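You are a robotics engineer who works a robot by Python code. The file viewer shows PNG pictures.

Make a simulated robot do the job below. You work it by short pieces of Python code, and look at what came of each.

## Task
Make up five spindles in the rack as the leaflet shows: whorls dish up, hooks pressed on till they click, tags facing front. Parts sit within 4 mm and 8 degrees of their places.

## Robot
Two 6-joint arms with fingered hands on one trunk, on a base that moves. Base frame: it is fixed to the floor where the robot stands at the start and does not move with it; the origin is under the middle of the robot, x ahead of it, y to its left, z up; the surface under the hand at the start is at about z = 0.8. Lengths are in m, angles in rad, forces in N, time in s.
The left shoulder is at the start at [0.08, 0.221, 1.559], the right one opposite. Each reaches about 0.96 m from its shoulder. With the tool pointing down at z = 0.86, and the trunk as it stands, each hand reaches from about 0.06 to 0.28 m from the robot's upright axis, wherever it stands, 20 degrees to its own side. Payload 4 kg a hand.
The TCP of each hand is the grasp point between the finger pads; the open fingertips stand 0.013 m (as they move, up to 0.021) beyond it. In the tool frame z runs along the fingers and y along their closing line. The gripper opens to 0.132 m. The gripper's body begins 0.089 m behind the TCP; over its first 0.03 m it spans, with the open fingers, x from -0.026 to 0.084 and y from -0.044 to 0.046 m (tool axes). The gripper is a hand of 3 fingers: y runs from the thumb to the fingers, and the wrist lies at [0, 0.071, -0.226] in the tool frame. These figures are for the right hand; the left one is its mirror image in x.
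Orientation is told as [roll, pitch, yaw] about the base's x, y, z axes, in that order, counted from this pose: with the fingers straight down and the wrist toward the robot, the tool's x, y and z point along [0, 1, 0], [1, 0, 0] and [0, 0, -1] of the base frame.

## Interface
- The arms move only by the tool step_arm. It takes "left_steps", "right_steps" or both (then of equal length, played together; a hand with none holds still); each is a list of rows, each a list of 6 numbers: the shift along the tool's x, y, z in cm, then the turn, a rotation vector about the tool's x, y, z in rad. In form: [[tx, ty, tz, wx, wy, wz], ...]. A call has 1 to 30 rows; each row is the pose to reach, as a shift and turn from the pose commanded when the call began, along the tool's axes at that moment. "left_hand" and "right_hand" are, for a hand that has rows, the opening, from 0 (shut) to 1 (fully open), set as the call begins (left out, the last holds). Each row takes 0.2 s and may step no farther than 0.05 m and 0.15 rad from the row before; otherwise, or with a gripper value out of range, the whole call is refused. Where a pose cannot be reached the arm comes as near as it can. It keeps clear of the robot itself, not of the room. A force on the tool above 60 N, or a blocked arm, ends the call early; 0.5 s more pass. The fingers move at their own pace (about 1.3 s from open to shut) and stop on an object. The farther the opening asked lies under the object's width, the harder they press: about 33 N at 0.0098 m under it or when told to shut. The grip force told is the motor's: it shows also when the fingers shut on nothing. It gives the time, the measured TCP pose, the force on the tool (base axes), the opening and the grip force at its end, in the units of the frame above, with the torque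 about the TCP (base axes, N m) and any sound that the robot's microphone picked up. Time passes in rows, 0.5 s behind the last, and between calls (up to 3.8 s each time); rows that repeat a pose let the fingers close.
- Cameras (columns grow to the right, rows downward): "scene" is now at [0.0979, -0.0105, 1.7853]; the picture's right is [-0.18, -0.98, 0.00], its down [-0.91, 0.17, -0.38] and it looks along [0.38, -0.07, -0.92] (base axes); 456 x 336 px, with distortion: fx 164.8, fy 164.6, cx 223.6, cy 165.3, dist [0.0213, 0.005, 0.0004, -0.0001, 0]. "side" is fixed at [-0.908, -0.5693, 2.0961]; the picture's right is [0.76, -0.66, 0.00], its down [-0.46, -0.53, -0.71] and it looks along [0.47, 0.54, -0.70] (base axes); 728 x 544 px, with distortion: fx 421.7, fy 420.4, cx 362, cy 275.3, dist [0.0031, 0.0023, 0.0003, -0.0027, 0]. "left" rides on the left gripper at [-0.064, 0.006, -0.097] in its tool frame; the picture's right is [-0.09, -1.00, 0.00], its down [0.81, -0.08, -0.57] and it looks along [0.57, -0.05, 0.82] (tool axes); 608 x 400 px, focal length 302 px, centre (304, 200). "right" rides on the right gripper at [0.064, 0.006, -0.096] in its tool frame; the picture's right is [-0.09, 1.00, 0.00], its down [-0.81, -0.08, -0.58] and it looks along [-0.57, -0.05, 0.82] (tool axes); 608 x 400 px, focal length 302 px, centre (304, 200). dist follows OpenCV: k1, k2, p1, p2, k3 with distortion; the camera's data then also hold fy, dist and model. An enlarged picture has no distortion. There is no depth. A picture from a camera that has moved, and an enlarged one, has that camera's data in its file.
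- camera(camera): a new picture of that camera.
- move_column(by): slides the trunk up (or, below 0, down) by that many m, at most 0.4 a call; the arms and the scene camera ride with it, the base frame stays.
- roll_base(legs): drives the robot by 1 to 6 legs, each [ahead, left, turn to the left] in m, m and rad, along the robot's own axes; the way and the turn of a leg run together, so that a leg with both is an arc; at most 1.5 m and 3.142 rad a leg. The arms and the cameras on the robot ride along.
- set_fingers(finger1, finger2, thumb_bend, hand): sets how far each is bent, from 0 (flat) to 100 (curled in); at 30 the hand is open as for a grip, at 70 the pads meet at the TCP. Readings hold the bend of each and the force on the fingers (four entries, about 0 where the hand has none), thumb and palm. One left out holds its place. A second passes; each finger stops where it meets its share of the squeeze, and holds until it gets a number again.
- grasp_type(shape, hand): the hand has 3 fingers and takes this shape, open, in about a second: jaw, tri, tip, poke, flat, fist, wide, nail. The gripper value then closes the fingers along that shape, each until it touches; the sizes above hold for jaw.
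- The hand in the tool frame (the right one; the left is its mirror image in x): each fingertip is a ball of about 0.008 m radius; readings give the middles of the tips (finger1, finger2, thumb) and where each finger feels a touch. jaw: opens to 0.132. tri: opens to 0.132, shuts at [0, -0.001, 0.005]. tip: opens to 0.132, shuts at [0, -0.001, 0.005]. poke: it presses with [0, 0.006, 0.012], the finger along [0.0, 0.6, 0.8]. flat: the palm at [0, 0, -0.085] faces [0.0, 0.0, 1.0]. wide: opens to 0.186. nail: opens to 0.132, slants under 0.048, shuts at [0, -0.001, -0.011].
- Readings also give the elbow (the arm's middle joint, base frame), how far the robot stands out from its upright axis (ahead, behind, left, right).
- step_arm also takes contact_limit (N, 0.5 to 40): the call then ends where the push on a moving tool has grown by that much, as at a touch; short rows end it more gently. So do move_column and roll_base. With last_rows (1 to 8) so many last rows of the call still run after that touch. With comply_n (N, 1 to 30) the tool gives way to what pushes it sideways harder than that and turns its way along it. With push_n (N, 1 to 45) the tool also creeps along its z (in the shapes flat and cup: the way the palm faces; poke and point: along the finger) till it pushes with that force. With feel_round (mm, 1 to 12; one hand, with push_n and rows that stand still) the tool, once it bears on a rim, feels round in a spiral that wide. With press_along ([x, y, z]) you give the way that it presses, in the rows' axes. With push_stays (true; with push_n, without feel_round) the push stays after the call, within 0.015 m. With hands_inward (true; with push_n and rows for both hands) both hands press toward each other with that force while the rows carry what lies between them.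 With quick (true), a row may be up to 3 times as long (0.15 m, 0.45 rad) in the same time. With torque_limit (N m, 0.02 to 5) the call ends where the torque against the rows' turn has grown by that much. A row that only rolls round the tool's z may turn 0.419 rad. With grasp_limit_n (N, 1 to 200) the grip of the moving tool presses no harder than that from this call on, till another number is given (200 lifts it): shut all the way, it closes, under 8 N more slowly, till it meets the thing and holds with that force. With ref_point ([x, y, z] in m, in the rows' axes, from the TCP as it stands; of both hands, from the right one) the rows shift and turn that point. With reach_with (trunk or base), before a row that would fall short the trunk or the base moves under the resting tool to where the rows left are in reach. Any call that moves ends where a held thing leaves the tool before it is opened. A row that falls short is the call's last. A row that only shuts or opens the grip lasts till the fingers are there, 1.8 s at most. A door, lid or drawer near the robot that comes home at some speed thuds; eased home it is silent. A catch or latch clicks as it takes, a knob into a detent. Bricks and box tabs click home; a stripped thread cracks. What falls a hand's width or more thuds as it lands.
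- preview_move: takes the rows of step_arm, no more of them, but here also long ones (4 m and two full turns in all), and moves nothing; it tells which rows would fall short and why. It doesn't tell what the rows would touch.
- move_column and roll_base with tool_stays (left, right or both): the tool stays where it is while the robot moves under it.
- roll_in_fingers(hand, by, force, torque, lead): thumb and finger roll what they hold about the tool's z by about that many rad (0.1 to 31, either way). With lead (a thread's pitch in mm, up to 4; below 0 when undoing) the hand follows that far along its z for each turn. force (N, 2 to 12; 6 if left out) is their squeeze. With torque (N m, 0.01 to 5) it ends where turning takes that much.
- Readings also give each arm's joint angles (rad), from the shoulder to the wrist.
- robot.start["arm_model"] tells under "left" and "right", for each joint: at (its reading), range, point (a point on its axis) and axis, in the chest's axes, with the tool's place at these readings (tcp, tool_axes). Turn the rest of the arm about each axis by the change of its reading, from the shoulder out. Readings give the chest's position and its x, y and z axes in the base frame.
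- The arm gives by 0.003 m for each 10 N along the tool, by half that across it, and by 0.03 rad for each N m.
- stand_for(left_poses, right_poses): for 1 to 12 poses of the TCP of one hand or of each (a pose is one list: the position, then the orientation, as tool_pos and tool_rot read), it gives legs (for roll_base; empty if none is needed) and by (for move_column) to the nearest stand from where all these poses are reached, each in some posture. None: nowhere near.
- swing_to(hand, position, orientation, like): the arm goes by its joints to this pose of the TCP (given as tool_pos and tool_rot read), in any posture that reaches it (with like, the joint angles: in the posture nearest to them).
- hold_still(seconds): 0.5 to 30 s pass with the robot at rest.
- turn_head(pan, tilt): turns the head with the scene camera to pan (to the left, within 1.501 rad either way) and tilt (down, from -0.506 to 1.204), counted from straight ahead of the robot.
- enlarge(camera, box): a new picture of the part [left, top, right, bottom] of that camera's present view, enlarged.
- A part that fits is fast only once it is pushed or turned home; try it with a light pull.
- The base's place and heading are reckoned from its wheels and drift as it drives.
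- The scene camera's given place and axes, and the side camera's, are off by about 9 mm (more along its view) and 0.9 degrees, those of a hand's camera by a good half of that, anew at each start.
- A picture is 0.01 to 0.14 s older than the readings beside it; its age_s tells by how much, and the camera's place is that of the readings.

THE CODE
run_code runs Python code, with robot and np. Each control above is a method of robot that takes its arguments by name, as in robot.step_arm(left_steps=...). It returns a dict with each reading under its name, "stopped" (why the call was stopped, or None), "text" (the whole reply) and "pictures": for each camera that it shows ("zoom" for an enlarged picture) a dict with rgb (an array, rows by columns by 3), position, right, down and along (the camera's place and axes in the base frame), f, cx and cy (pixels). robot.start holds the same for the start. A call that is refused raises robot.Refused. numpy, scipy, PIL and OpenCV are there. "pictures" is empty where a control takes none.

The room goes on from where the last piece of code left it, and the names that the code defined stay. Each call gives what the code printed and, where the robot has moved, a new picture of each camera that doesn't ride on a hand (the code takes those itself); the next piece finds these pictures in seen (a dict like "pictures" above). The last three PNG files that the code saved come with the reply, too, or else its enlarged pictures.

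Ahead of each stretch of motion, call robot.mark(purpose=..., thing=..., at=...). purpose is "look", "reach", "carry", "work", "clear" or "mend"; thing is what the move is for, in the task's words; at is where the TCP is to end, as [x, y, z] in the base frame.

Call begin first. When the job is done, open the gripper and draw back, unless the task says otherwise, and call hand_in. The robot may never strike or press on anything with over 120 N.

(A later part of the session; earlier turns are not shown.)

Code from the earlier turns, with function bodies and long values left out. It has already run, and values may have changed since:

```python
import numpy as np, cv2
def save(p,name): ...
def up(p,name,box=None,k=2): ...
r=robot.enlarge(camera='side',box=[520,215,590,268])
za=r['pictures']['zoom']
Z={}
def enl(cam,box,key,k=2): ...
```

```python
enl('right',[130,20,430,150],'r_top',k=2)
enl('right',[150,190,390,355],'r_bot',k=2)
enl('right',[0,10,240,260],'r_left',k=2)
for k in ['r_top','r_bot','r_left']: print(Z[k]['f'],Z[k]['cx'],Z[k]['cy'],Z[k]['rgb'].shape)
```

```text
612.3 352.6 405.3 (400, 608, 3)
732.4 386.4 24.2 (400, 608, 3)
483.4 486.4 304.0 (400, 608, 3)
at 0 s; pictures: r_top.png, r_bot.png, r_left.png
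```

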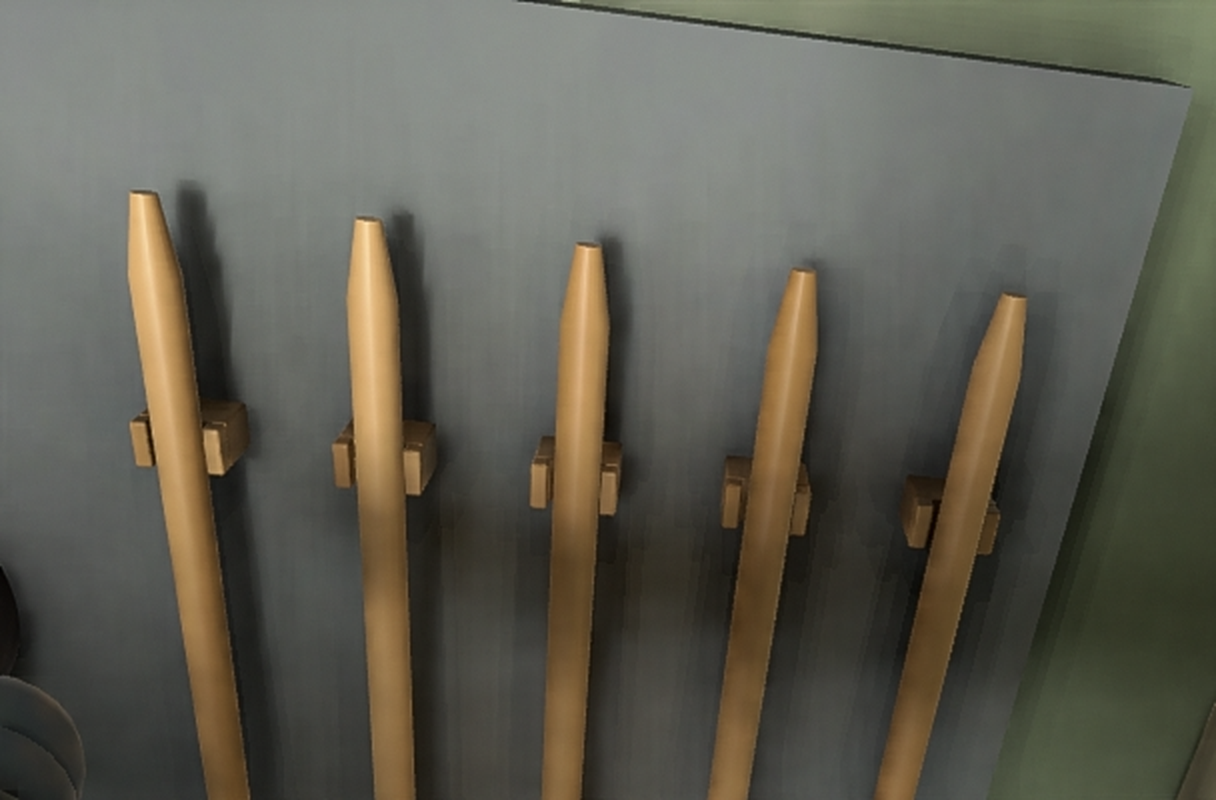

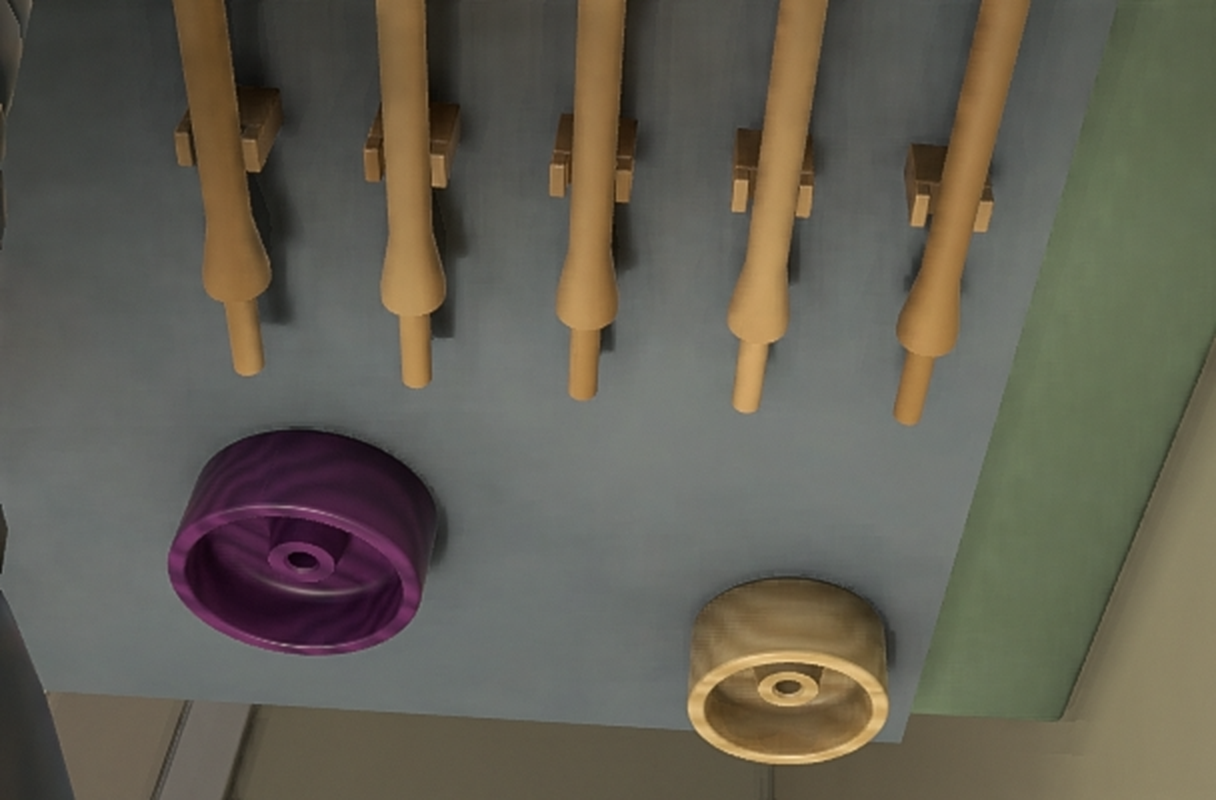

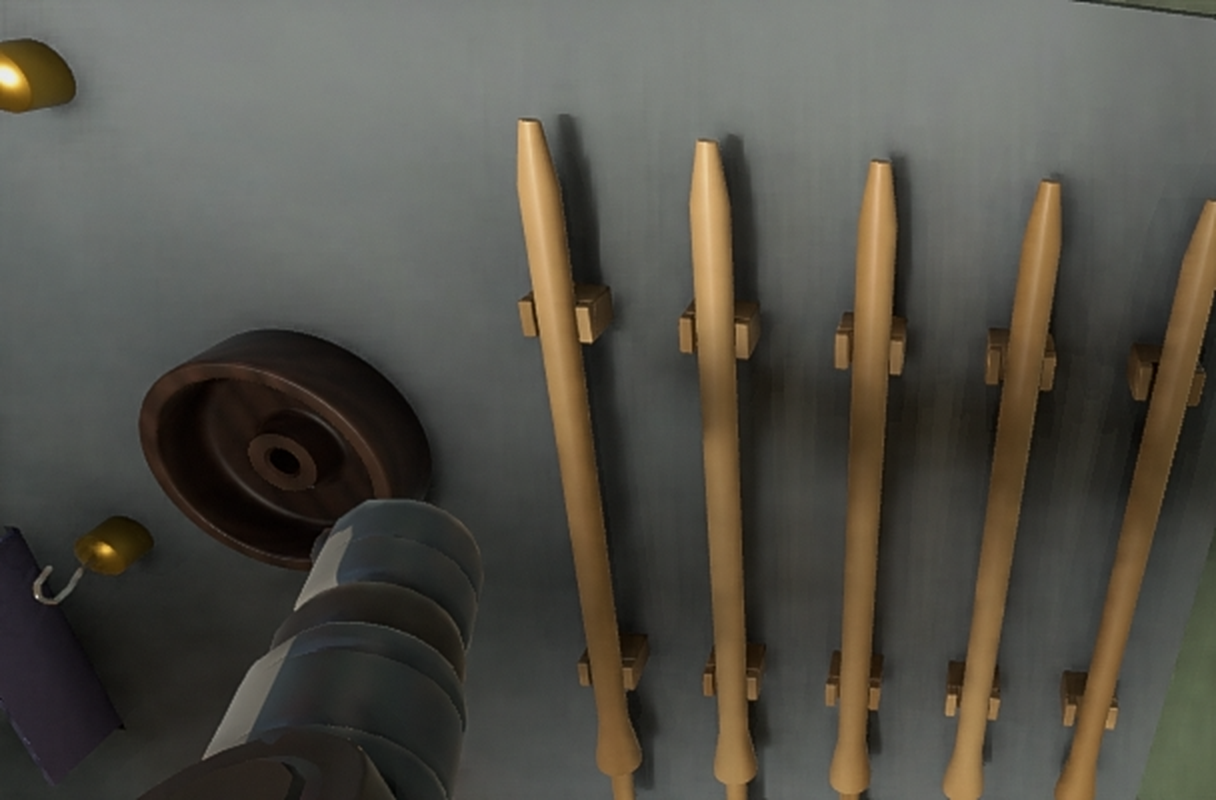

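```python
from scipy.spatial.transform import Rotation as Rot
from scipy.optimize import least_squares
def camR(p): 
    R=np.array([p['right'],p['down'],p['along']]).T
    u,s,vt=np.linalg.svd(R); return u@vt
K={'rack_sc':3,'parts_sc':3,'rack_sd':2,'tags_sd':2,'shafts_sd':2,'whorls_sd':2,'r_top':2,'r_bot':2,'r_left':2}
CAM={'rack_sc':'scene','parts_sc':'scene','rack_sd':'side','tags_sd':'side','shafts_sd':'side','whorls_sd':'side','r_top':'right','r_bot':'right','r_left':'right'}
obs0={
'rack_sc':dict(H1=(227,517),H2=(460,461),H3=(689,406),H4=(916,352),H5=(1138,299),cBL=(87,463),cBR=(1239,190),cFR=(1317,464),cFL=(118,761),bFR=(1311,517),
   S1a=(142,701),S1b=(352,650),S2a=(382,641),S2b=(589,592),S3a=(618,584),S3b=(822,535),S4a=(850,527),S4b=(1051,478),S5a=(1079,470),S5b=(1277,423),leafR=(1264,174)),
'rack_sd':dict(H3=(468,309),H4=(706,436),H5=(955,570),cBR=(1153,593),cFR=(962,780),bFR=(906,929),S3a=(261,344),S3b=(467,455),S4a=(495,472),S4b=(712,589),S5a=(741,606),S5b=(968,729),leafR=(1203,712)),
'parts_sc':dict(T1=(202,337),T2=(201,252),T3=(200,170),T4=(199,90),T5=(198,12),Wwal=(433,520),Wor=(760,586),Wred=(1078,636),
   gWalA=(249,750),gWalB=(460,756),gPurA=(559,758),gPurB=(771,765),gMapA=(872,767),gMapB=(1084,773),gCofA=(420,944),gCofB=(635,951),gPadA=(755,954),gPadB=(971,961)),
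'shafts_sd':dict(T1=(137,291),T2=(229,245),T3=(322,201),T4=(412,157),T5=(501,114),E1=(768,795),E2=(865,744),E3=(957,693),E4=(1050,642),E5=(1143,593),Wwal=(190,592),Wor=(498,937),Wpur=(1012,975)),
'tags_sd':dict(Wwal=(717,265),Wor=(1017,599),Wred=(1347,943),gWalA=(279,199),gWalB=(487,376),gPurA=(595,474),gPurB=(816,664),gMapA=(938,770),gMapB=(1179,980),gCofA=(252,435),gCofB=(464,626),gPadA=(594,744),gPadB=(825,953)),
'whorls_sd':dict(Wpur=(615,527),Wmap=(1085,453),Wred=(441,843),trayBR=(1343,578)),
'r_top':dict(T1=(144,192),T2=(368,218),T3=(588,244),T4=(803,270),T5=(1014,295)),
'r_bot':dict(E1=(249,369),E2=(417,381),E3=(583,394),E4=(746,406),E5=(907,418),Wpur=(301,561),Wmap=(788,687),trayBR=(902,742)),
'r_left':dict(Wwal=(283,460)),
}
def tri(rays):
    A=np.zeros((3,3));b=np.zeros(3)
    for o,d in rays:
        d=d/np.linalg.norm(d);M=np.eye(3)-np.outer(d,d);A+=M;b+=M@o
    return np.linalg.solve(A,b)
def ray(p,u,v,k=1):
    d=camR(p)@np.array([(u/k-p['cx'])/p['f'],(v/k-p['cy'])/p['f'],1]); return np.array(p['position']),d/np.linalg.norm(d)
names={}
for im,o in obs0.items():
    for n,uv in o.items(): names.setdefault(n,[]).append((im,uv))
multi=[n for n in names if len({CAM[i] for i,_ in names[n]})>1]
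X0={n:tri([ray(Z[i],*uv,K[i]) for i,uv in names[n]]) for n in multi}
cams=['scene','side','right']
def corr(p,c):
    R=camR(p); return np.array(p['position'])+R@c[:3], R@Rot.from_rotvec(c[3:]).as_matrix()
def proj(o,R,p,X,k=1):
    q=R.T@(X-o); return np.array([p['f']*q[0]/q[2]+p['cx'],p['f']*q[1]/q[2]+p['cy']])*k
def res(x):
    C={c:x[6*i:6*i+6] for i,c in enumerate(cams)}; r=[]
    P={n:x[18+3*j:21+3*j] for j,n in enumerate(multi)}
    for n in multi:
        for im,uv in names[n]:
            o,R=corr(Z[im],C[CAM[im]]); r+=list((proj(o,R,Z[im],P[n],K[im])-uv)/1.5)
    for c in cams:
        s=0.55 if c=='right' else 1
        r+=list(C[c][:3]/(np.array([.004,.004,.007])*s))+list(C[c][3:]/(0.009*s))
    for grp in [['T1','T2','T3','T4','T5','E1','E2','E3','E4','E5'],['H3','H4','H5','cBR','cFR','S3a','S3b','S4a','S4b','S5a','S5b'],[n for n in multi if n[0]=='g'],['Wwal','Wor','Wred','Wpur','Wmap']]:
        zz=np.array([P[n][2] for n in grp]); r+=list((zz-zz.mean())/0.0005)
    return np.array(r)
x0=np.concatenate([np.zeros(18)]+[X0[n] for n in multi])
s=least_squares(res,x0); np.set_printoptions(precision=4,suppress=True,linewidth=160)
print(s.cost, s.x[:18].reshape(3,6))
C0={c:s.x[6*i:6*i+6] for i,c in enumerate(cams)}
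P0={n:s.x[18+3*j:21+3*j] for j,n in enumerate(multi)}
for n in multi: print(n,P0[n],X0[n])
```

```text
22.129744045152 [[-0.0029  0.0021 -0.0029  0.0074 -0.003  -0.002 ]
 [ 0.0008  0.0031  0.0025 -0.0044 -0.0098  0.0008]
 [ 0.0007  0.0008 -0.0013  0.0013 -0.0015  0.0042]]
H3 [0.4559 0.1172 0.8621] [0.4392 0.1002 0.9003]
H4 [0.4619 0.035  0.8621] [0.4465 0.0212 0.8977]
H5 [ 0.4679 -0.0471  0.862 ] [ 0.4543 -0.058   0.8942]
cBR [ 0.5035 -0.0905  0.8619] [ 0.4898 -0.1004  0.8927]
cFR [ 0.3946 -0.0983  0.8622] [ 0.3842 -0.1073  0.892 ]
bFR [ 0.3948 -0.0987  0.8007] [ 0.384  -0.1078  0.8323]
S3a [0.395  0.1484 0.8621] [0.3806 0.1308 0.9   ]
S3b [0.4003 0.0765 0.8624] [0.3863 0.0616 0.8989]
S4a [0.4011 0.0666 0.8622] [0.3878 0.0522 0.8975]
S4b [ 0.4067 -0.0056  0.8623] [ 0.394  -0.0175  0.8958]
S5a [ 0.4075 -0.0154  0.8622] [ 0.3953 -0.027   0.895 ]
S5b [ 0.4128 -0.0877  0.8623] [ 0.401  -0.0971  0.8934]
leafR [ 0.5345 -0.1068  0.8045] [ 0.5189 -0.1166  0.8378]
T1 [ 0.5181 -0.1781  0.8332] [ 0.5187 -0.1827  0.845 ]
T2 [ 0.5515 -0.1849  0.8334] [ 0.5509 -0.1894  0.8466]
T3 [ 0.5849 -0.1919  0.8334] [ 0.5828 -0.1962  0.848 ]
T4 [ 0.6182 -0.1989  0.8334] [ 0.6143 -0.2029  0.8496]
T5 [ 0.6516 -0.2059  0.8333] [ 0.6457 -0.2096  0.8508]
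Wwal [ 0.4334 -0.2434  0.8326] [ 0.4377 -0.2485  0.8445]
Wor [ 0.389  -0.3504  0.8323] [ 0.3833 -0.3571  0.8573]
Wred [ 0.3515 -0.4539  0.8324] [ 0.3472 -0.4592  0.8552]
gWalA [ 0.3594 -0.1596  0.8421] [ 0.3513 -0.1668  0.8693]
gWalB [ 0.3449 -0.2286  0.8428] [ 0.3369 -0.2346  0.8696]
gPurA [ 0.3381 -0.2629  0.8419] [ 0.3318 -0.268   0.8656]
gPurB [ 0.323  -0.3311  0.8428] [ 0.3164 -0.3353  0.867 ]
gMapA [ 0.3166 -0.3662  0.8421] [ 0.311  -0.3698  0.8639]
gMapB [ 0.3016 -0.4347  0.8427] [ 0.2962 -0.4375  0.8642]
gCofA [ 0.2844 -0.2005  0.8422] [ 0.2785 -0.2066  0.8677]
gCofB [ 0.2697 -0.2691  0.8427] [ 0.2641 -0.274   0.8673]
gPadA [ 0.2618 -0.3087  0.8422] [ 0.257  -0.3128  0.865 ]
gPadB [ 0.2469 -0.3772  0.8426] [ 0.2424 -0.3805  0.8648]
E1 [ 0.4782 -0.371   0.8335] [ 0.4867 -0.3733  0.8426]
E2 [ 0.5115 -0.3782  0.8333] [ 0.5193 -0.381   0.8423]
E3 [ 0.5449 -0.3851  0.8333] [ 0.552  -0.3884  0.8419]
E4 [ 0.5783 -0.392   0.8333] [ 0.585  -0.3959  0.8416]
E5 [ 0.6117 -0.3993  0.8332] [ 0.6184 -0.4039  0.8408]
Wpur [ 0.4702 -0.4361  0.8323] [ 0.48   -0.4413  0.842 ]
Wmap [ 0.5775 -0.4985  0.8321] [ 0.5846 -0.5039  0.8386]
trayBR [ 0.6046 -0.5549  0.8158] [ 0.612  -0.5613  0.8218]
at 0 s; pictures: none, as the robot has not moved
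```

```python
enl('side',[550,165,670,285],'hand_sd',k=2)
enl('scene',[75,100,165,210],'lhand_sc',k=3)
enl('scene',[215,80,335,190],'rhand_sc',k=3)
```

```text
at 0 s; pictures: hand_sd.png, lhand_sc.png, rhand_sc.png
```

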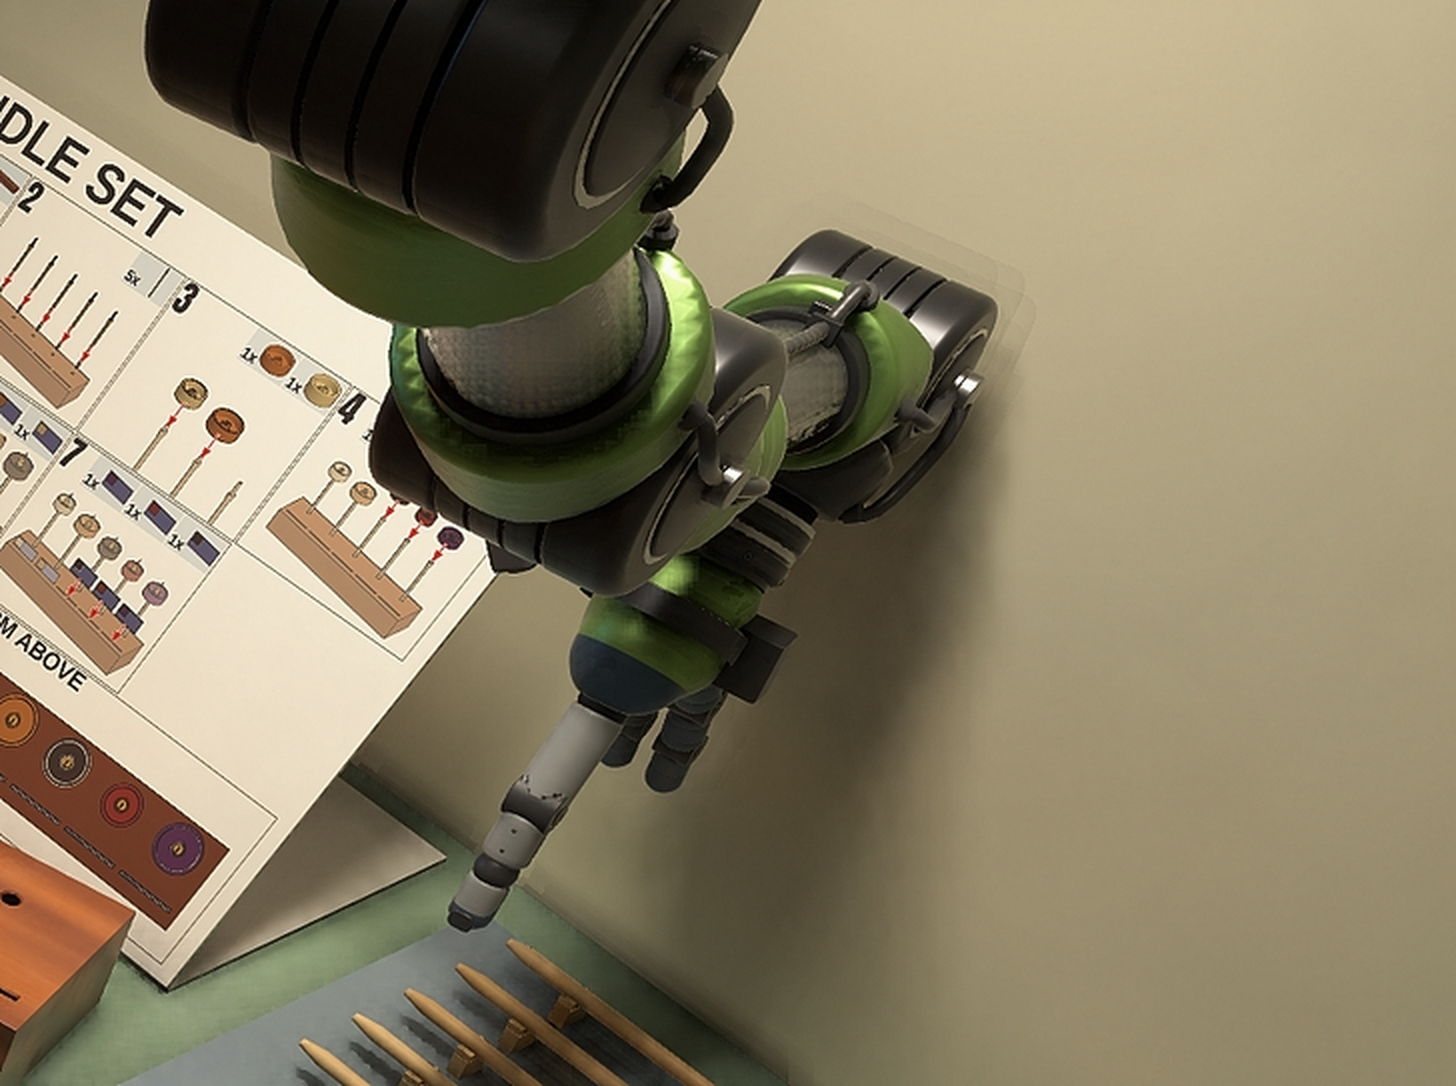

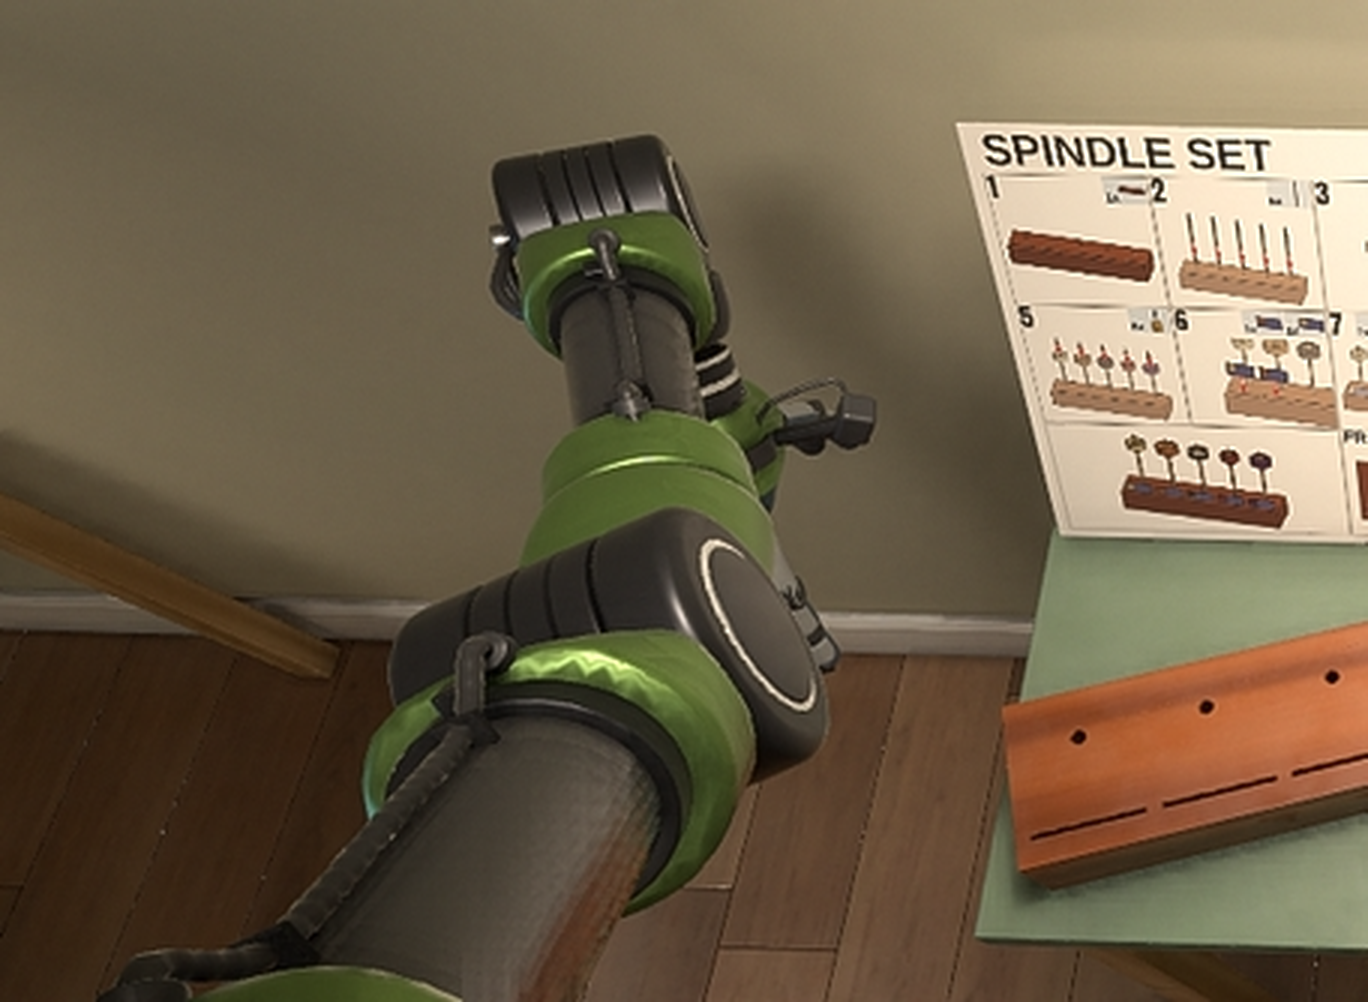

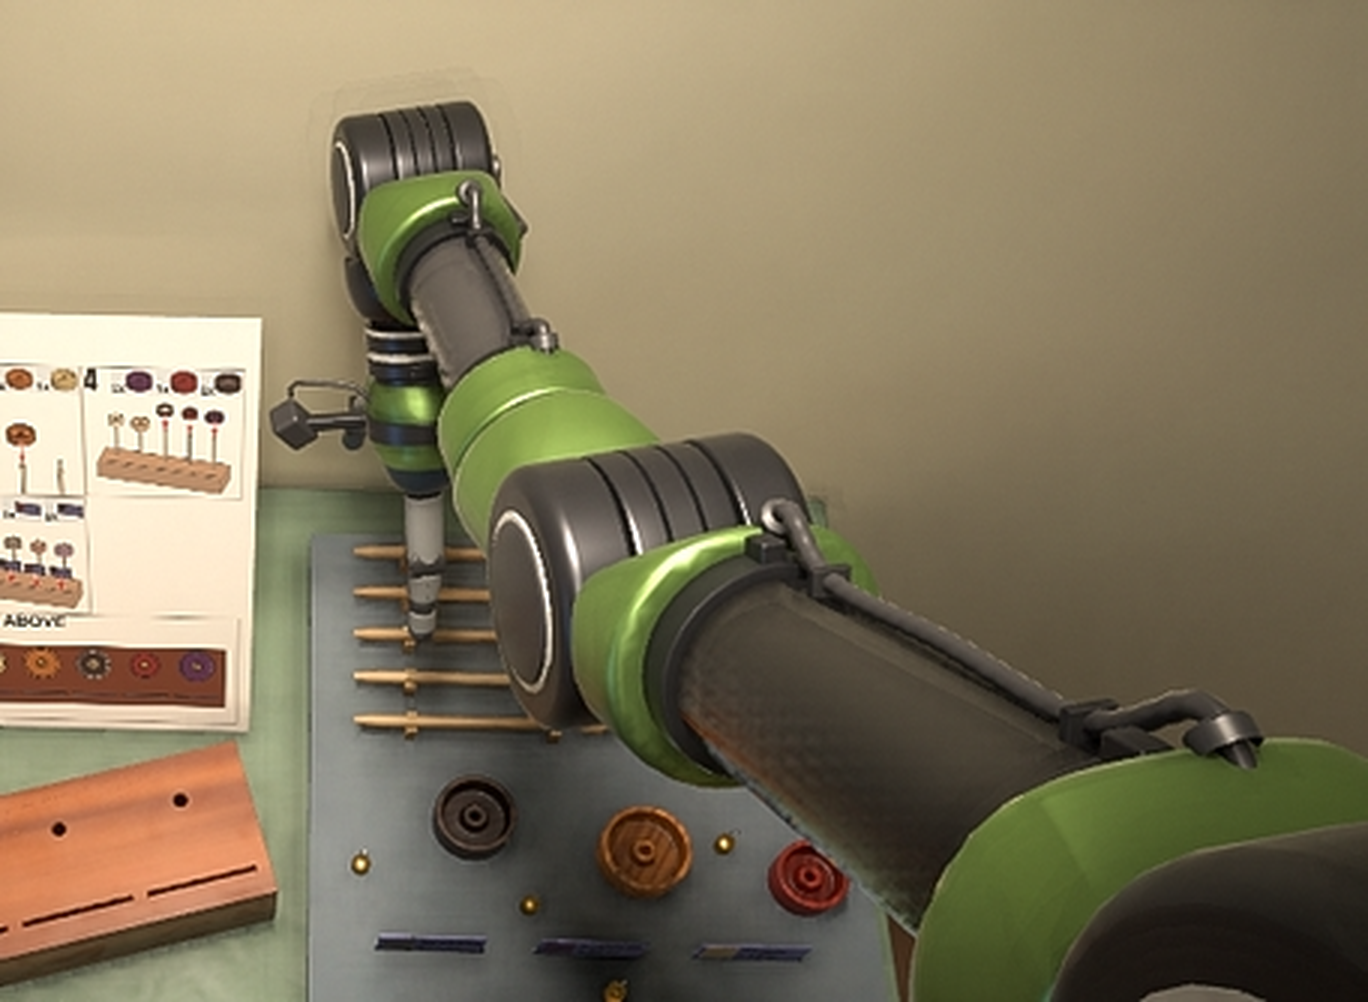

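```python
K.update(hand_sd=2,lhand_sc=3,rhand_sc=3); CAM.update(hand_sd='side',lhand_sc='scene',rhand_sc='scene')
def cray(im,u,v):
    p=Z[im];k=K[im];o,R=corr(p,C0[CAM[im]]); d=R@np.array([(u/k-p['cx'])/p['f'],(v/k-p['cy'])/p['f'],1]); return o,d/np.linalg.norm(d)
def onz(r,z): o,d=r; return o+d*(z-o[2])/d[2]
for n,uv in obs0['rack_sc'].items(): print(n,onz(cray('rack_sc',*uv),0.862))
print('table back edge',onz(cray('r_bot',1063,718),0.8),onz(cray('r_bot',1216,335),0.8),onz(cray('rhand_sc',270,489),0.8))
print('table front', onz(cray('rack_sc',38,882),0.8),onz(cray('rack_sc',1360,920),0.8),onz(cray('rack_sc',183,122),0.8))
print('skirting floor',onz(cray('lhand_sc',20,630),0.0),onz(cray('lhand_sc',1020,659),0.0))
print('leaf bottom',onz(cray('rack_sc',194,150),0.803),onz(cray('rack_sc',1264,174),0.803))
# leaflet top right from side and scene
r=robot.enlarge(camera='side',box=[485,160,595,275]); Z['leaf_sd']=r['pictures']['zoom'];K['leaf_sd']=1;CAM['leaf_sd']='side'
print('leaf TL',tri([cray('leaf_sd',269,34),cray('lhand_sc',956,122)]))
print('leaf back foot',onz(cray('hand_sd',446,858),0.802))
print('thumb tip',tri([cray('hand_sd',470,914),cray('parts_sc',329,168)]), robot.start['right_tool_pos'])
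print('tray',onz(cray('r_top',1190,87),0.8158))
hooks_sc=dict(A=(214,612),B=(314,903),C=(541,690),D=(704,858),E=(914,573))
hooks_sd=dict(A=(385,147),B=(187,373),C=(648,472),D=(643,704),E=(1221,773))
for n in hooks_sc: print(n,tri([cray('parts_sc',*hooks_sc[n]),cray('tags_sd',*hooks_sd[n])]))

AM=robot.start['arm_model']
def fk_chest(hand,q):
    m=AM[hand]; T=np.eye(4); Ts=[]
    for i in range(7):
        ax=np.array(m['axis'][i]); 
        if np.linalg.norm(ax)>0.5:
            ax=ax/np.linalg.norm(ax); R=Rot.from_rotvec(ax*(q[i]-m['at'][i])).as_matrix(); p=np.array(m['point'][i])
            A=np.eye(4);A[:3,:3]=R;A[:3,3]=p-R@p; T=T@A
        Ts.append(T[:3,:3]@np.array(m['point'][i])+T[:3,3])
    E=np.eye(4); R0=np.array(m['tool_axes']).T; u,s_,vt=np.linalg.svd(R0); E[:3,:3]=u@vt; E[:3,3]=m['tcp']
    return T@E,Ts
RZ0=np.array([[0,1,0],[1,0,0],[0,0,-1.]]).T
def rpy2R(r): return Rot.from_euler('xyz',r).as_matrix()@RZ0
def R2rpy(R): return Rot.from_matrix(R@RZ0.T).as_euler('xyz')
T,pts=fk_chest('right',robot.start['right_joint angles']); print(T,pts)
print(robot.preview_move(right_steps=[[0,-10,5,0,0,0]])['text'])
```

```text
H1 [0.4437 0.281  0.862 ]
H2 [0.4499 0.1991 0.862 ]
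H3 [0.4561 0.1173 0.862 ]
H4 [0.4621 0.0349 0.862 ]
H5 [ 0.4682 -0.047   0.862 ]
cBL [0.4726 0.3289 0.862 ]
cBR [ 0.5042 -0.0909  0.862 ]
cFR [ 0.395  -0.0987  0.862 ]
cFL [0.3633 0.3208 0.862 ]
bFR [ 0.3762 -0.0929  0.862 ]
S1a [0.3827 0.3122 0.862 ]
S1b [0.3879 0.2407 0.862 ]
S2a [0.3893 0.2303 0.862 ]
S2b [0.394  0.1586 0.862 ]
S3a [0.3951 0.1484 0.862 ]
S3b [0.4001 0.0765 0.862 ]
S4a [0.4013 0.0665 0.862 ]
S4b [ 0.4065 -0.0055  0.862 ]
S5a [ 0.4077 -0.0157  0.862 ]
S5b [ 0.4125 -0.0877  0.862 ]
leafR [ 0.5089 -0.1011  0.862 ]
table back edge [ 0.6527 -0.5747  0.8   ] [ 0.6855 -0.4162  0.8   ] [ 0.7364 -0.1613  0.8   ]
table front [0.3425 0.3719 0.8   ] [ 0.2462 -0.0872  0.8   ] [0.6353 0.3108 0.8   ]
skirting floor [1.1521 1.8729 0.    ] [0.8854 0.6181 0.    ]
leaf bottom [0.6206 0.306  0.803 ] [ 0.5353 -0.1071  0.803 ]
leaf TL [0.7678 0.2745 1.0658]
leaf back foot [ 0.7228 -0.1459  0.802 ]
thumb tip [ 0.5258 -0.2151  0.9367] [0.6011, -0.22, 0.9433]
tray [ 0.6817 -0.1813  0.8158]
A [ 0.4168 -0.1612  0.8222]
B [ 0.3085 -0.1723  0.8228]
C [ 0.368  -0.2672  0.8225]
D [ 0.2998 -0.3063  0.8232]
E [ 0.3867 -0.4087  0.8225]
[[-0.      1.      0.0045  0.5928]
 [ 1.      0.      0.0005 -0.2213]
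 [ 0.0005  0.0045 -1.     -0.6124]
 [ 0.      0.      0.      1.    ]] [array([ 0.0742, -0.2216,  0.1039]), array([ 0.0746, -0.2216,  0.0003]), array([ 0.1452, -0.2215, -0.0873]), array([ 0.3394, -0.2215, -0.2678]), array([ 0.4367, -0.2214, -0.3309]), array([ 0.6625, -0.2214, -0.3865]), array([ 0.6177, -0.2214, -0.4402])]
right hand would fall short: row 1 (row 1: joint 5 at its end (1 is at the shoulder); short by 0.109 m and 0.0 rad; no clear posture reaches the last pose from here; it does with the base 0.45 m ahead and 0.0 to the left; it does with the tool turned by [0.192, -0.192, 0.0] rad about the base axes; with reach_with the robot looks for a place from which the rows are in reach)
right fingertips at the last pose, as now bent (base frame): [[0.572, -0.209, 0.889], [0.572, -0.233, 0.889], [0.423, -0.221, 0.89]]
at 0 s; pictures: scene, side, 026_zoom.png
```

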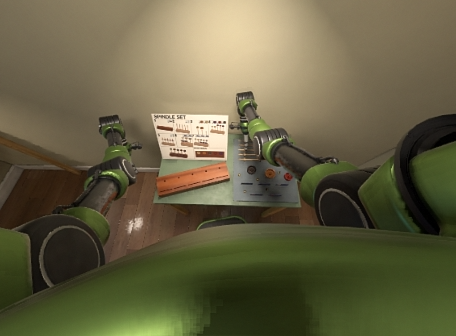

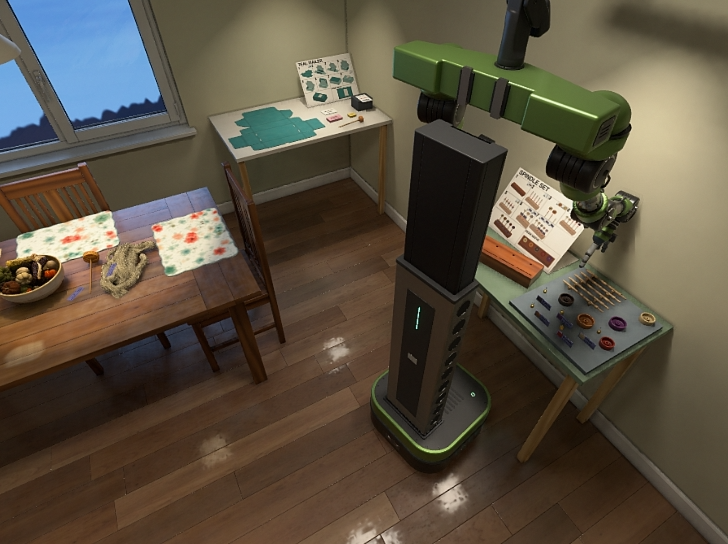

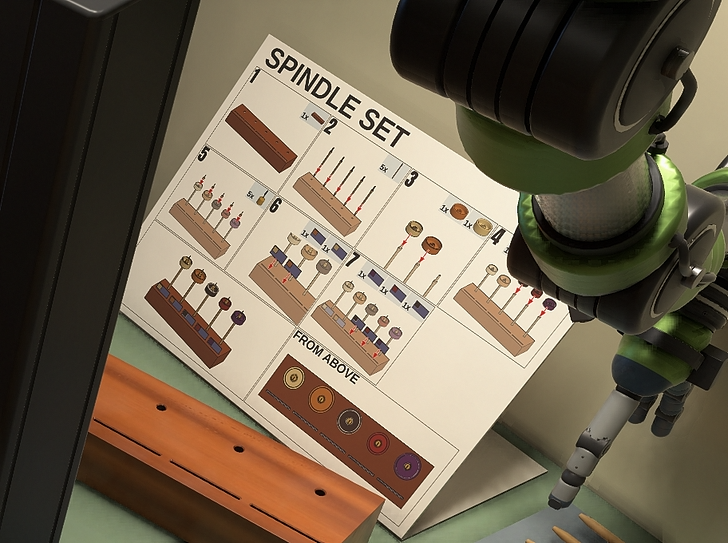

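```python
def chestT(r):
    T=np.eye(4); R=np.array(r['chest axes']).T; u,s_,vt=np.linalg.svd(R); T[:3,:3]=u@vt; T[:3,3]=r['chest position']; return T
CH0=chestT(robot.start)
def wrap(a): return (a+np.pi)%(2*np.pi)-np.pi
def ik_all(hand,pos,R,CH=CH0):
    # analytic-ish: position of wrist by 3 joints, then spherical wrist
    m=AM[hand]; at=np.array(m['at']); 
    Tc=np.linalg.inv(CH); p=Tc[:3,:3]@pos+Tc[:3,3]; Rc=Tc[:3,:3]@R
    E,_=fk_chest(hand,at); wl=E[:3,:3].T@(np.array(m['point'][5])-E[:3,3]); W=p+Rc@wl
    sh=np.array(m['point'][1]); L1=np.linalg.norm(np.array(m['point'][3])-sh); L2=np.linalg.norm(np.array(m['point'][5])-np.array(m['point'][3]))
    d=W-sh; D=np.linalg.norm(d)
    if D>L1+L2-1e-3: return []
    az=np.arctan2(d[1],d[0]); q0=az if hand=='left' else -az
    el=np.arccos(np.clip((D*D-L1*L1-L2*L2)/(2*L1*L2),-1,1))
    def f3(x):
        q=at.copy(); q[0],q[1],q[3]=x; return fk_chest(hand,q)[1][5]-W
    x=np.array([q0,np.arctan2(np.hypot(d[0],d[1]),-d[2])-el/2,el])
    for it in range(6):
        f=f3(x); J=np.array([(f3(x+np.eye(3)[i]*1e-5)-f)/1e-5 for i in range(3)]).T; x=x-np.linalg.lstsq(J,f,rcond=None)[0]
        if np.linalg.norm(f)<1e-5: break
    q=at.copy(); q[0],q[1],q[3]=x; q[4]=0;q[5]=0;q[6]=0
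    E0,_=fk_chest(hand,q)
    axs=[]
    for j in (4,5,6):
        qq=q.copy();qq[j]=0.1; axs.append(Rot.from_matrix(fk_chest(hand,qq)[0][:3,:3]@E0[:3,:3].T).as_rotvec()/0.1)
    a=axs[0];b=axs[1];B=np.array([a,b,np.cross(a,b)]).T; sg=np.sign(axs[2]@a)
    M=B.T@Rc@E0[:3,:3].T@B
    e=Rot.from_matrix(M).as_euler('XYX'); out=[]
    for ee in (e,np.array([e[0]+np.pi,-e[1],e[2]+np.pi])):
        qq=q.copy(); qq[4]=wrap(ee[0]);qq[5]=ee[1];qq[6]=wrap(sg*ee[2]); out.append(qq)
    return out
def margin(hand,q):
    rg=np.array(AM[hand]['range']); idx=[0,1,3,4,5,6]; return min(min(q[i]-rg[i,0],rg[i,1]-q[i]) for i in idx)
print(ik_all('right',np.array(robot.start['right_tool_pos']),rpy2R(robot.start['right_tool_rot'])))
Tt={i:P0['T%d'%i] for i in range(1,6)}; Ee={i:P0['E%d'%i] for i in range(1,6)}
H={i:onz(cray('rack_sc',*obs0['rack_sc']['H%d'%i]),0.862) for i in range(1,6)}
ush=(Ee[1]-Tt[1]); Lsh=np.linalg.norm(ush); ush/=Lsh; print(ush,Lsh)
def Rxz(x,z):
    x=np.array(x,float);z=np.array(z,float);z/=np.linalg.norm(z);x=x-z*(x@z);x/=np.linalg.norm(x);return np.array([x,np.cross(z,x),z]).T
def show(hand,pos,R,CH=CH0,lab=''):
    print(lab,[ (np.round(q[[0,1,3,4,5,6]],2),round(margin(hand,q),2)) for q in ik_all(hand,pos,R,CH)])
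for dz in (0,-0.15,-0.3):
  CH=CH0.copy();CH[2,3]+=dz; print('dz',dz)
  for i in (1,3,5):
    show('right',Tt[i]+ush*0.11,Rxz(ush,[0,0,-1]),CH,'grasp%d'%i)
  for i in (1,5):
    for yaw in (0.5,1.0,1.4):
        show('right',H[i]+[0,0,0.07],Rxz([0,0,1],[np.cos(yaw),np.sin(yaw),0]),CH,'ins%d yaw%.1f'%(i,yaw))
```

```text
[array([-0.0013,  0.716 ,  0.    ,  0.5707, -3.1406,  1.9877, -3.1401]), array([-0.0013,  0.716 ,  0.    ,  0.5707,  0.001 , -1.9877,  0.0014])]
[-0.203  -0.9792  0.0015] 0.1969893676401923
dz 0
grasp1 [(array([ 0.15, -0.02,  1.33,  3.08,  0.62,  0.1 ]), np.float64(-0.21)), (array([ 0.15, -0.02,  1.33, -0.07, -0.62, -3.04]), np.float64(-0.04))]
grasp3 [(array([0.15, 0.18, 1.1 , 3.08, 0.57, 0.09]), np.float64(-0.22)), (array([ 0.15,  0.18,  1.1 , -0.06, -0.57, -3.05]), np.float64(-0.05))]
grasp5 [(array([0.16, 0.43, 0.72, 3.08, 0.45, 0.09]), np.float64(-0.22)), (array([ 0.16,  0.43,  0.72, -0.06, -0.45, -3.05]), np.float64(-0.05))]
ins1 yaw0.5 []
ins1 yaw1.0 []
ins1 yaw1.4 []
ins5 yaw0.5 [(array([-0.02, -0.13,  1.  , -1.31,  1.28,  2.4 ]), np.float64(0.6)), (array([-0.02, -0.13,  1.  ,  1.83, -1.28, -0.74]), np.float64(0.73))]
ins5 yaw1.0 [(array([ 0.17,  0.21,  0.58, -1.78,  1.78,  2.34]), np.float64(0.23)), (array([ 0.17,  0.21,  0.58,  1.36, -1.78, -0.8 ]), np.float64(0.23))]
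ins5 yaw1.4 []
dz -0.15
grasp1 [(array([ 0.15, -0.08,  1.84,  3.1 ,  1.06,  0.07]), np.float64(-0.24)), (array([ 0.15, -0.08,  1.84, -0.04, -1.06, -3.07]), np.float64(-0.07))]
grasp3 [(array([0.15, 0.1 , 1.64, 3.1 , 1.04, 0.06]), np.float64(-0.24)), (array([ 0.15,  0.1 ,  1.64, -0.04, -1.04, -3.08]), np.float64(-0.08))]
grasp5 [(array([0.16, 0.29, 1.39, 3.11, 0.98, 0.05]), np.float64(-0.25)), (array([ 0.16,  0.29,  1.39, -0.03, -0.98, -3.09]), np.float64(-0.09))]
ins1 yaw0.5 [(array([-1.03,  0.06,  1.32, -0.71,  0.26,  2.27]), np.float64(0.74)), (array([-1.03,  0.06,  1.32,  2.43, -0.26, -0.88]), np.float64(0.43))]
ins1 yaw1.0 [(array([-0.74,  0.11,  1.24, -1.43,  0.98,  2.89]), np.float64(0.12)), (array([-0.74,  0.11,  1.24,  1.72, -0.98, -0.26]), np.float64(1.03))]
ins1 yaw1.4 [(array([-0.6 ,  0.34,  0.93, -1.55,  1.51,  2.84]), np.float64(0.16)), (array([-0.6 ,  0.34,  0.93,  1.59, -1.51, -0.3 ]), np.float64(0.5))]
ins5 yaw0.5 [(array([-0.02, -0.37,  1.72, -1.48,  1.19,  2.9 ]), np.float64(0.1)), (array([-0.02, -0.37,  1.72,  1.66, -1.19, -0.24]), np.float64(0.78))]
ins5 yaw1.0 [(array([ 0.17, -0.1 ,  1.48, -1.63,  1.86,  2.95]), np.float64(0.05)), (array([ 0.17, -0.1 ,  1.48,  1.52, -1.86, -0.19]), np.float64(0.15))]
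ins5 yaw1.4 [(array([ 0.14,  0.16,  1.18, -1.75,  2.22,  2.86]), np.float64(-0.21)), (array([ 0.14,  0.16,  1.18,  1.4 , -2.22, -0.28]), np.float64(-0.21))]
dz -0.3
grasp1 [(array([0.15, 0.04, 2.17, 3.1 , 1.51, 0.05]), np.float64(-0.24)), (array([ 0.15,  0.04,  2.17, -0.04, -1.51, -3.09]), np.float64(-0.09))]
grasp3 [(array([0.15, 0.2 , 1.96, 3.11, 1.47, 0.04]), np.float64(-0.25)), (array([ 0.15,  0.2 ,  1.96, -0.03, -1.47, -3.1 ]), np.float64(-0.1))]
grasp5 [(array([0.16, 0.37, 1.72, 3.11, 1.39, 0.04]), np.float64(-0.25)), (array([ 0.16,  0.37,  1.72, -0.03, -1.39, -3.1 ]), np.float64(-0.1))]
ins1 yaw0.5 [(array([-1.03,  0.02,  1.8 , -2.53,  0.3 , -2.16]), np.float64(0.33)), (array([-1.03,  0.02,  1.8 ,  0.61, -0.3 ,  0.98]), np.float64(0.77))]
ins1 yaw1.0 [(array([-0.74,  0.07,  1.74, -1.73,  0.98, -2.85]), np.float64(0.15)), (array([-0.74,  0.07,  1.74,  1.41, -0.98,  0.29]), np.float64(0.83))]
ins1 yaw1.4 [(array([-0.6 ,  0.26,  1.49, -1.58,  1.5 , -2.96]), np.float64(0.05)), (array([-0.6 ,  0.26,  1.49,  1.56, -1.5 ,  0.18]), np.float64(0.5))]
ins5 yaw0.5 [(array([-0.02, -0.42,  2.19, -1.65,  1.19, -2.93]), np.float64(0.08)), (array([-0.02, -0.42,  2.19,  1.49, -1.19,  0.22]), np.float64(0.37))]
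ins5 yaw1.0 [(array([ 0.17, -0.13,  1.95, -1.49,  1.85, -2.88]), np.float64(0.13)), (array([ 0.17, -0.13,  1.95,  1.65, -1.85,  0.27]), np.float64(0.15))]
ins5 yaw1.4 [(array([ 0.14,  0.12,  1.68, -1.39,  2.22, -2.85]), np.float64(-0.21)), (array([ 0.14,  0.12,  1.68,  1.75, -2.22,  0.29]), np.float64(-0.21))]
at 0 s; pictures: none, as the robot has not moved
```

```python
nw=np.array([0.979,-0.203,0]); DOWN=np.array([0,0,-1.]); UP=-DOWN
def show(hand,pos,R,CH=CH0,lab=''):
    print(lab,' | '.join('%s m=%.2f'%(np.round(q[[0,1,3,4,5,6]],2),margin(hand,q)) for q in ik_all(hand,pos,R,CH)))
for dz in (0,-0.1,-0.2):
  CH=CH0.copy();CH[2,3]+=dz; print('dz',dz)
  for tilt in (0,0.2,0.35):
    for i in (1,5):
      show('left',Tt[i]+ush*0.11,Rxz(-ush,DOWN*np.cos(tilt)+nw*np.sin(tilt)),CH,'L grasp%d tilt%.2f'%(i,tilt))
  for i in (1,3,5):
    for yaw in (-0.5,-0.9,-1.3):
        show('left',H[i]+[0,0,0.07],Rxz([0,0,-1],[np.cos(yaw),np.sin(yaw),0]),CH,'L ins%d yaw%.1f'%(i,yaw))
```

```text
dz 0
L grasp1 tilt0.00 
L grasp5 tilt0.00 
L grasp1 tilt0.20 
L grasp5 tilt0.20 
L grasp1 tilt0.35 
L grasp5 tilt0.35 
L ins1 yaw-0.5 [ 0.86  0.11  0.73 -1.91  1.92  2.34] m=0.08 | [ 0.86  0.11  0.73  1.23 -1.92 -0.8 ] m=0.08
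L ins1 yaw-0.9 
L ins1 yaw-1.3 
L ins3 yaw-0.5 [ 0.3  -0.14  1.   -1.53  1.52  2.44] m=0.49 | [ 0.3  -0.14  1.    1.61 -1.52 -0.71] m=0.49
L ins3 yaw-0.9 [ 0.38  0.14  0.68 -1.86  1.87  2.35] m=0.14 | [ 0.38  0.14  0.68  1.28 -1.87 -0.79] m=0.14
L ins3 yaw-1.3 
L ins5 yaw-0.5 [-0.41 -0.08  0.95 -1.    1.    2.27] m=0.74 | [-0.41 -0.08  0.95  2.14 -1.   -0.88] m=0.72
L ins5 yaw-0.9 [-0.15  0.11  0.72 -1.48  1.48  2.4 ] m=0.53 | [-0.15  0.11  0.72  1.66 -1.48 -0.74] m=0.53
L ins5 yaw-1.3 
dz -0.1
L grasp1 tilt0.00 
L grasp5 tilt0.00 
L grasp1 tilt0.20 
L grasp5 tilt0.20 
L grasp1 tilt0.35 
L grasp5 tilt0.35 
L ins1 yaw-0.5 [ 0.86 -0.11  1.34 -1.75  2.03  2.76] m=-0.02 | [ 0.86 -0.11  1.34  1.4  -2.03 -0.38] m=-0.02
L ins1 yaw-0.9 [ 0.79  0.15  1.05 -1.95  2.31  2.62] m=-0.31 | [ 0.79  0.15  1.05  1.2  -2.31 -0.53] m=-0.31
L ins1 yaw-1.3 [ 0.67  0.46  0.57 -2.36  2.44  2.22] m=-0.43 | [ 0.67  0.46  0.57  0.78 -2.44 -0.92] m=-0.43
L ins3 yaw-0.5 [ 0.3  -0.32  1.52 -1.55  1.51  2.77] m=0.23 | [ 0.3  -0.32  1.52  1.6  -1.51 -0.37] m=0.50
L ins3 yaw-0.9 [ 0.38 -0.09  1.32 -1.72  1.96  2.77] m=0.05 | [ 0.38 -0.09  1.32  1.43 -1.96 -0.37] m=0.05
L ins3 yaw-1.3 [ 0.33  0.18  1.   -1.92  2.26  2.63] m=-0.26 | [ 0.33  0.18  1.    1.22 -2.26 -0.51] m=-0.26
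L ins5 yaw-0.5 [-0.41 -0.27  1.48 -1.23  0.85  2.66] m=0.35 | [-0.41 -0.27  1.48  1.91 -0.85 -0.49] m=0.88
L ins5 yaw-0.9 [-0.15 -0.11  1.34 -1.53  1.45  2.8 ] m=0.20 | [-0.15 -0.11  1.34  1.61 -1.45 -0.34] m=0.56
L ins5 yaw-1.3 [-0.08  0.15  1.04 -1.7   1.89  2.74] m=0.11 | [-0.08  0.15  1.04  1.44 -1.89 -0.4 ] m=0.11
dz -0.2
L grasp1 tilt0.00 
L grasp5 tilt0.00 
L grasp1 tilt0.20 
L grasp5 tilt0.20 
L grasp1 tilt0.35 [-0.89  0.87  0.58 -2.92  1.72 -2.45] m=-0.06 | [-0.89  0.87  0.58  0.22 -1.72  0.69] m=0.28
L grasp5 tilt0.35 
L ins1 yaw-0.5 [ 0.86 -0.2   1.73 -1.59  2.05  3.1 ] m=-0.09 | [ 0.86 -0.2   1.73  1.55 -2.05 -0.05] m=-0.05
L ins1 yaw-0.9 [ 0.79  0.05  1.47 -1.62  2.39  3.07] m=-0.38 | [ 0.79  0.05  1.47  1.52 -2.39 -0.07] m=-0.38
L ins1 yaw-1.3 [ 0.67  0.28  1.18 -1.79  2.66  2.89] m=-0.65 | [ 0.67  0.28  1.18  1.35 -2.66 -0.25] m=-0.65
L ins3 yaw-0.5 [ 0.3  -0.41  1.89 -1.56  1.5   3.05] m=-0.05 | [ 0.3  -0.41  1.89  1.58 -1.5  -0.09] m=0.50
L ins3 yaw-0.9 [ 0.38 -0.17  1.7  -1.59  1.98  3.1 ] m=-0.10 | [ 0.38 -0.17  1.7   1.55 -1.98 -0.04] m=0.03
L ins3 yaw-1.3 [ 0.33  0.08  1.44 -1.62  2.33  3.07] m=-0.32 | [ 0.33  0.08  1.44  1.52 -2.33 -0.07] m=-0.32
L ins5 yaw-0.5 [-0.41 -0.35  1.85 -1.5   0.79  3.04] m=-0.04 | [-0.41 -0.35  1.85  1.64 -0.79 -0.1 ] m=0.71
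L ins5 yaw-0.9 [-0.15 -0.19  1.72 -1.57  1.44  3.1 ] m=-0.10 | [-0.15 -0.19  1.72  1.58 -1.44 -0.04] m=0.56
L ins5 yaw-1.3 [-0.08  0.05  1.47 -1.59  1.92  3.09] m=-0.09 | [-0.08  0.05  1.47  1.55 -1.92 -0.05] m=0.09
at 0 s; pictures: none, as the robot has not moved
```

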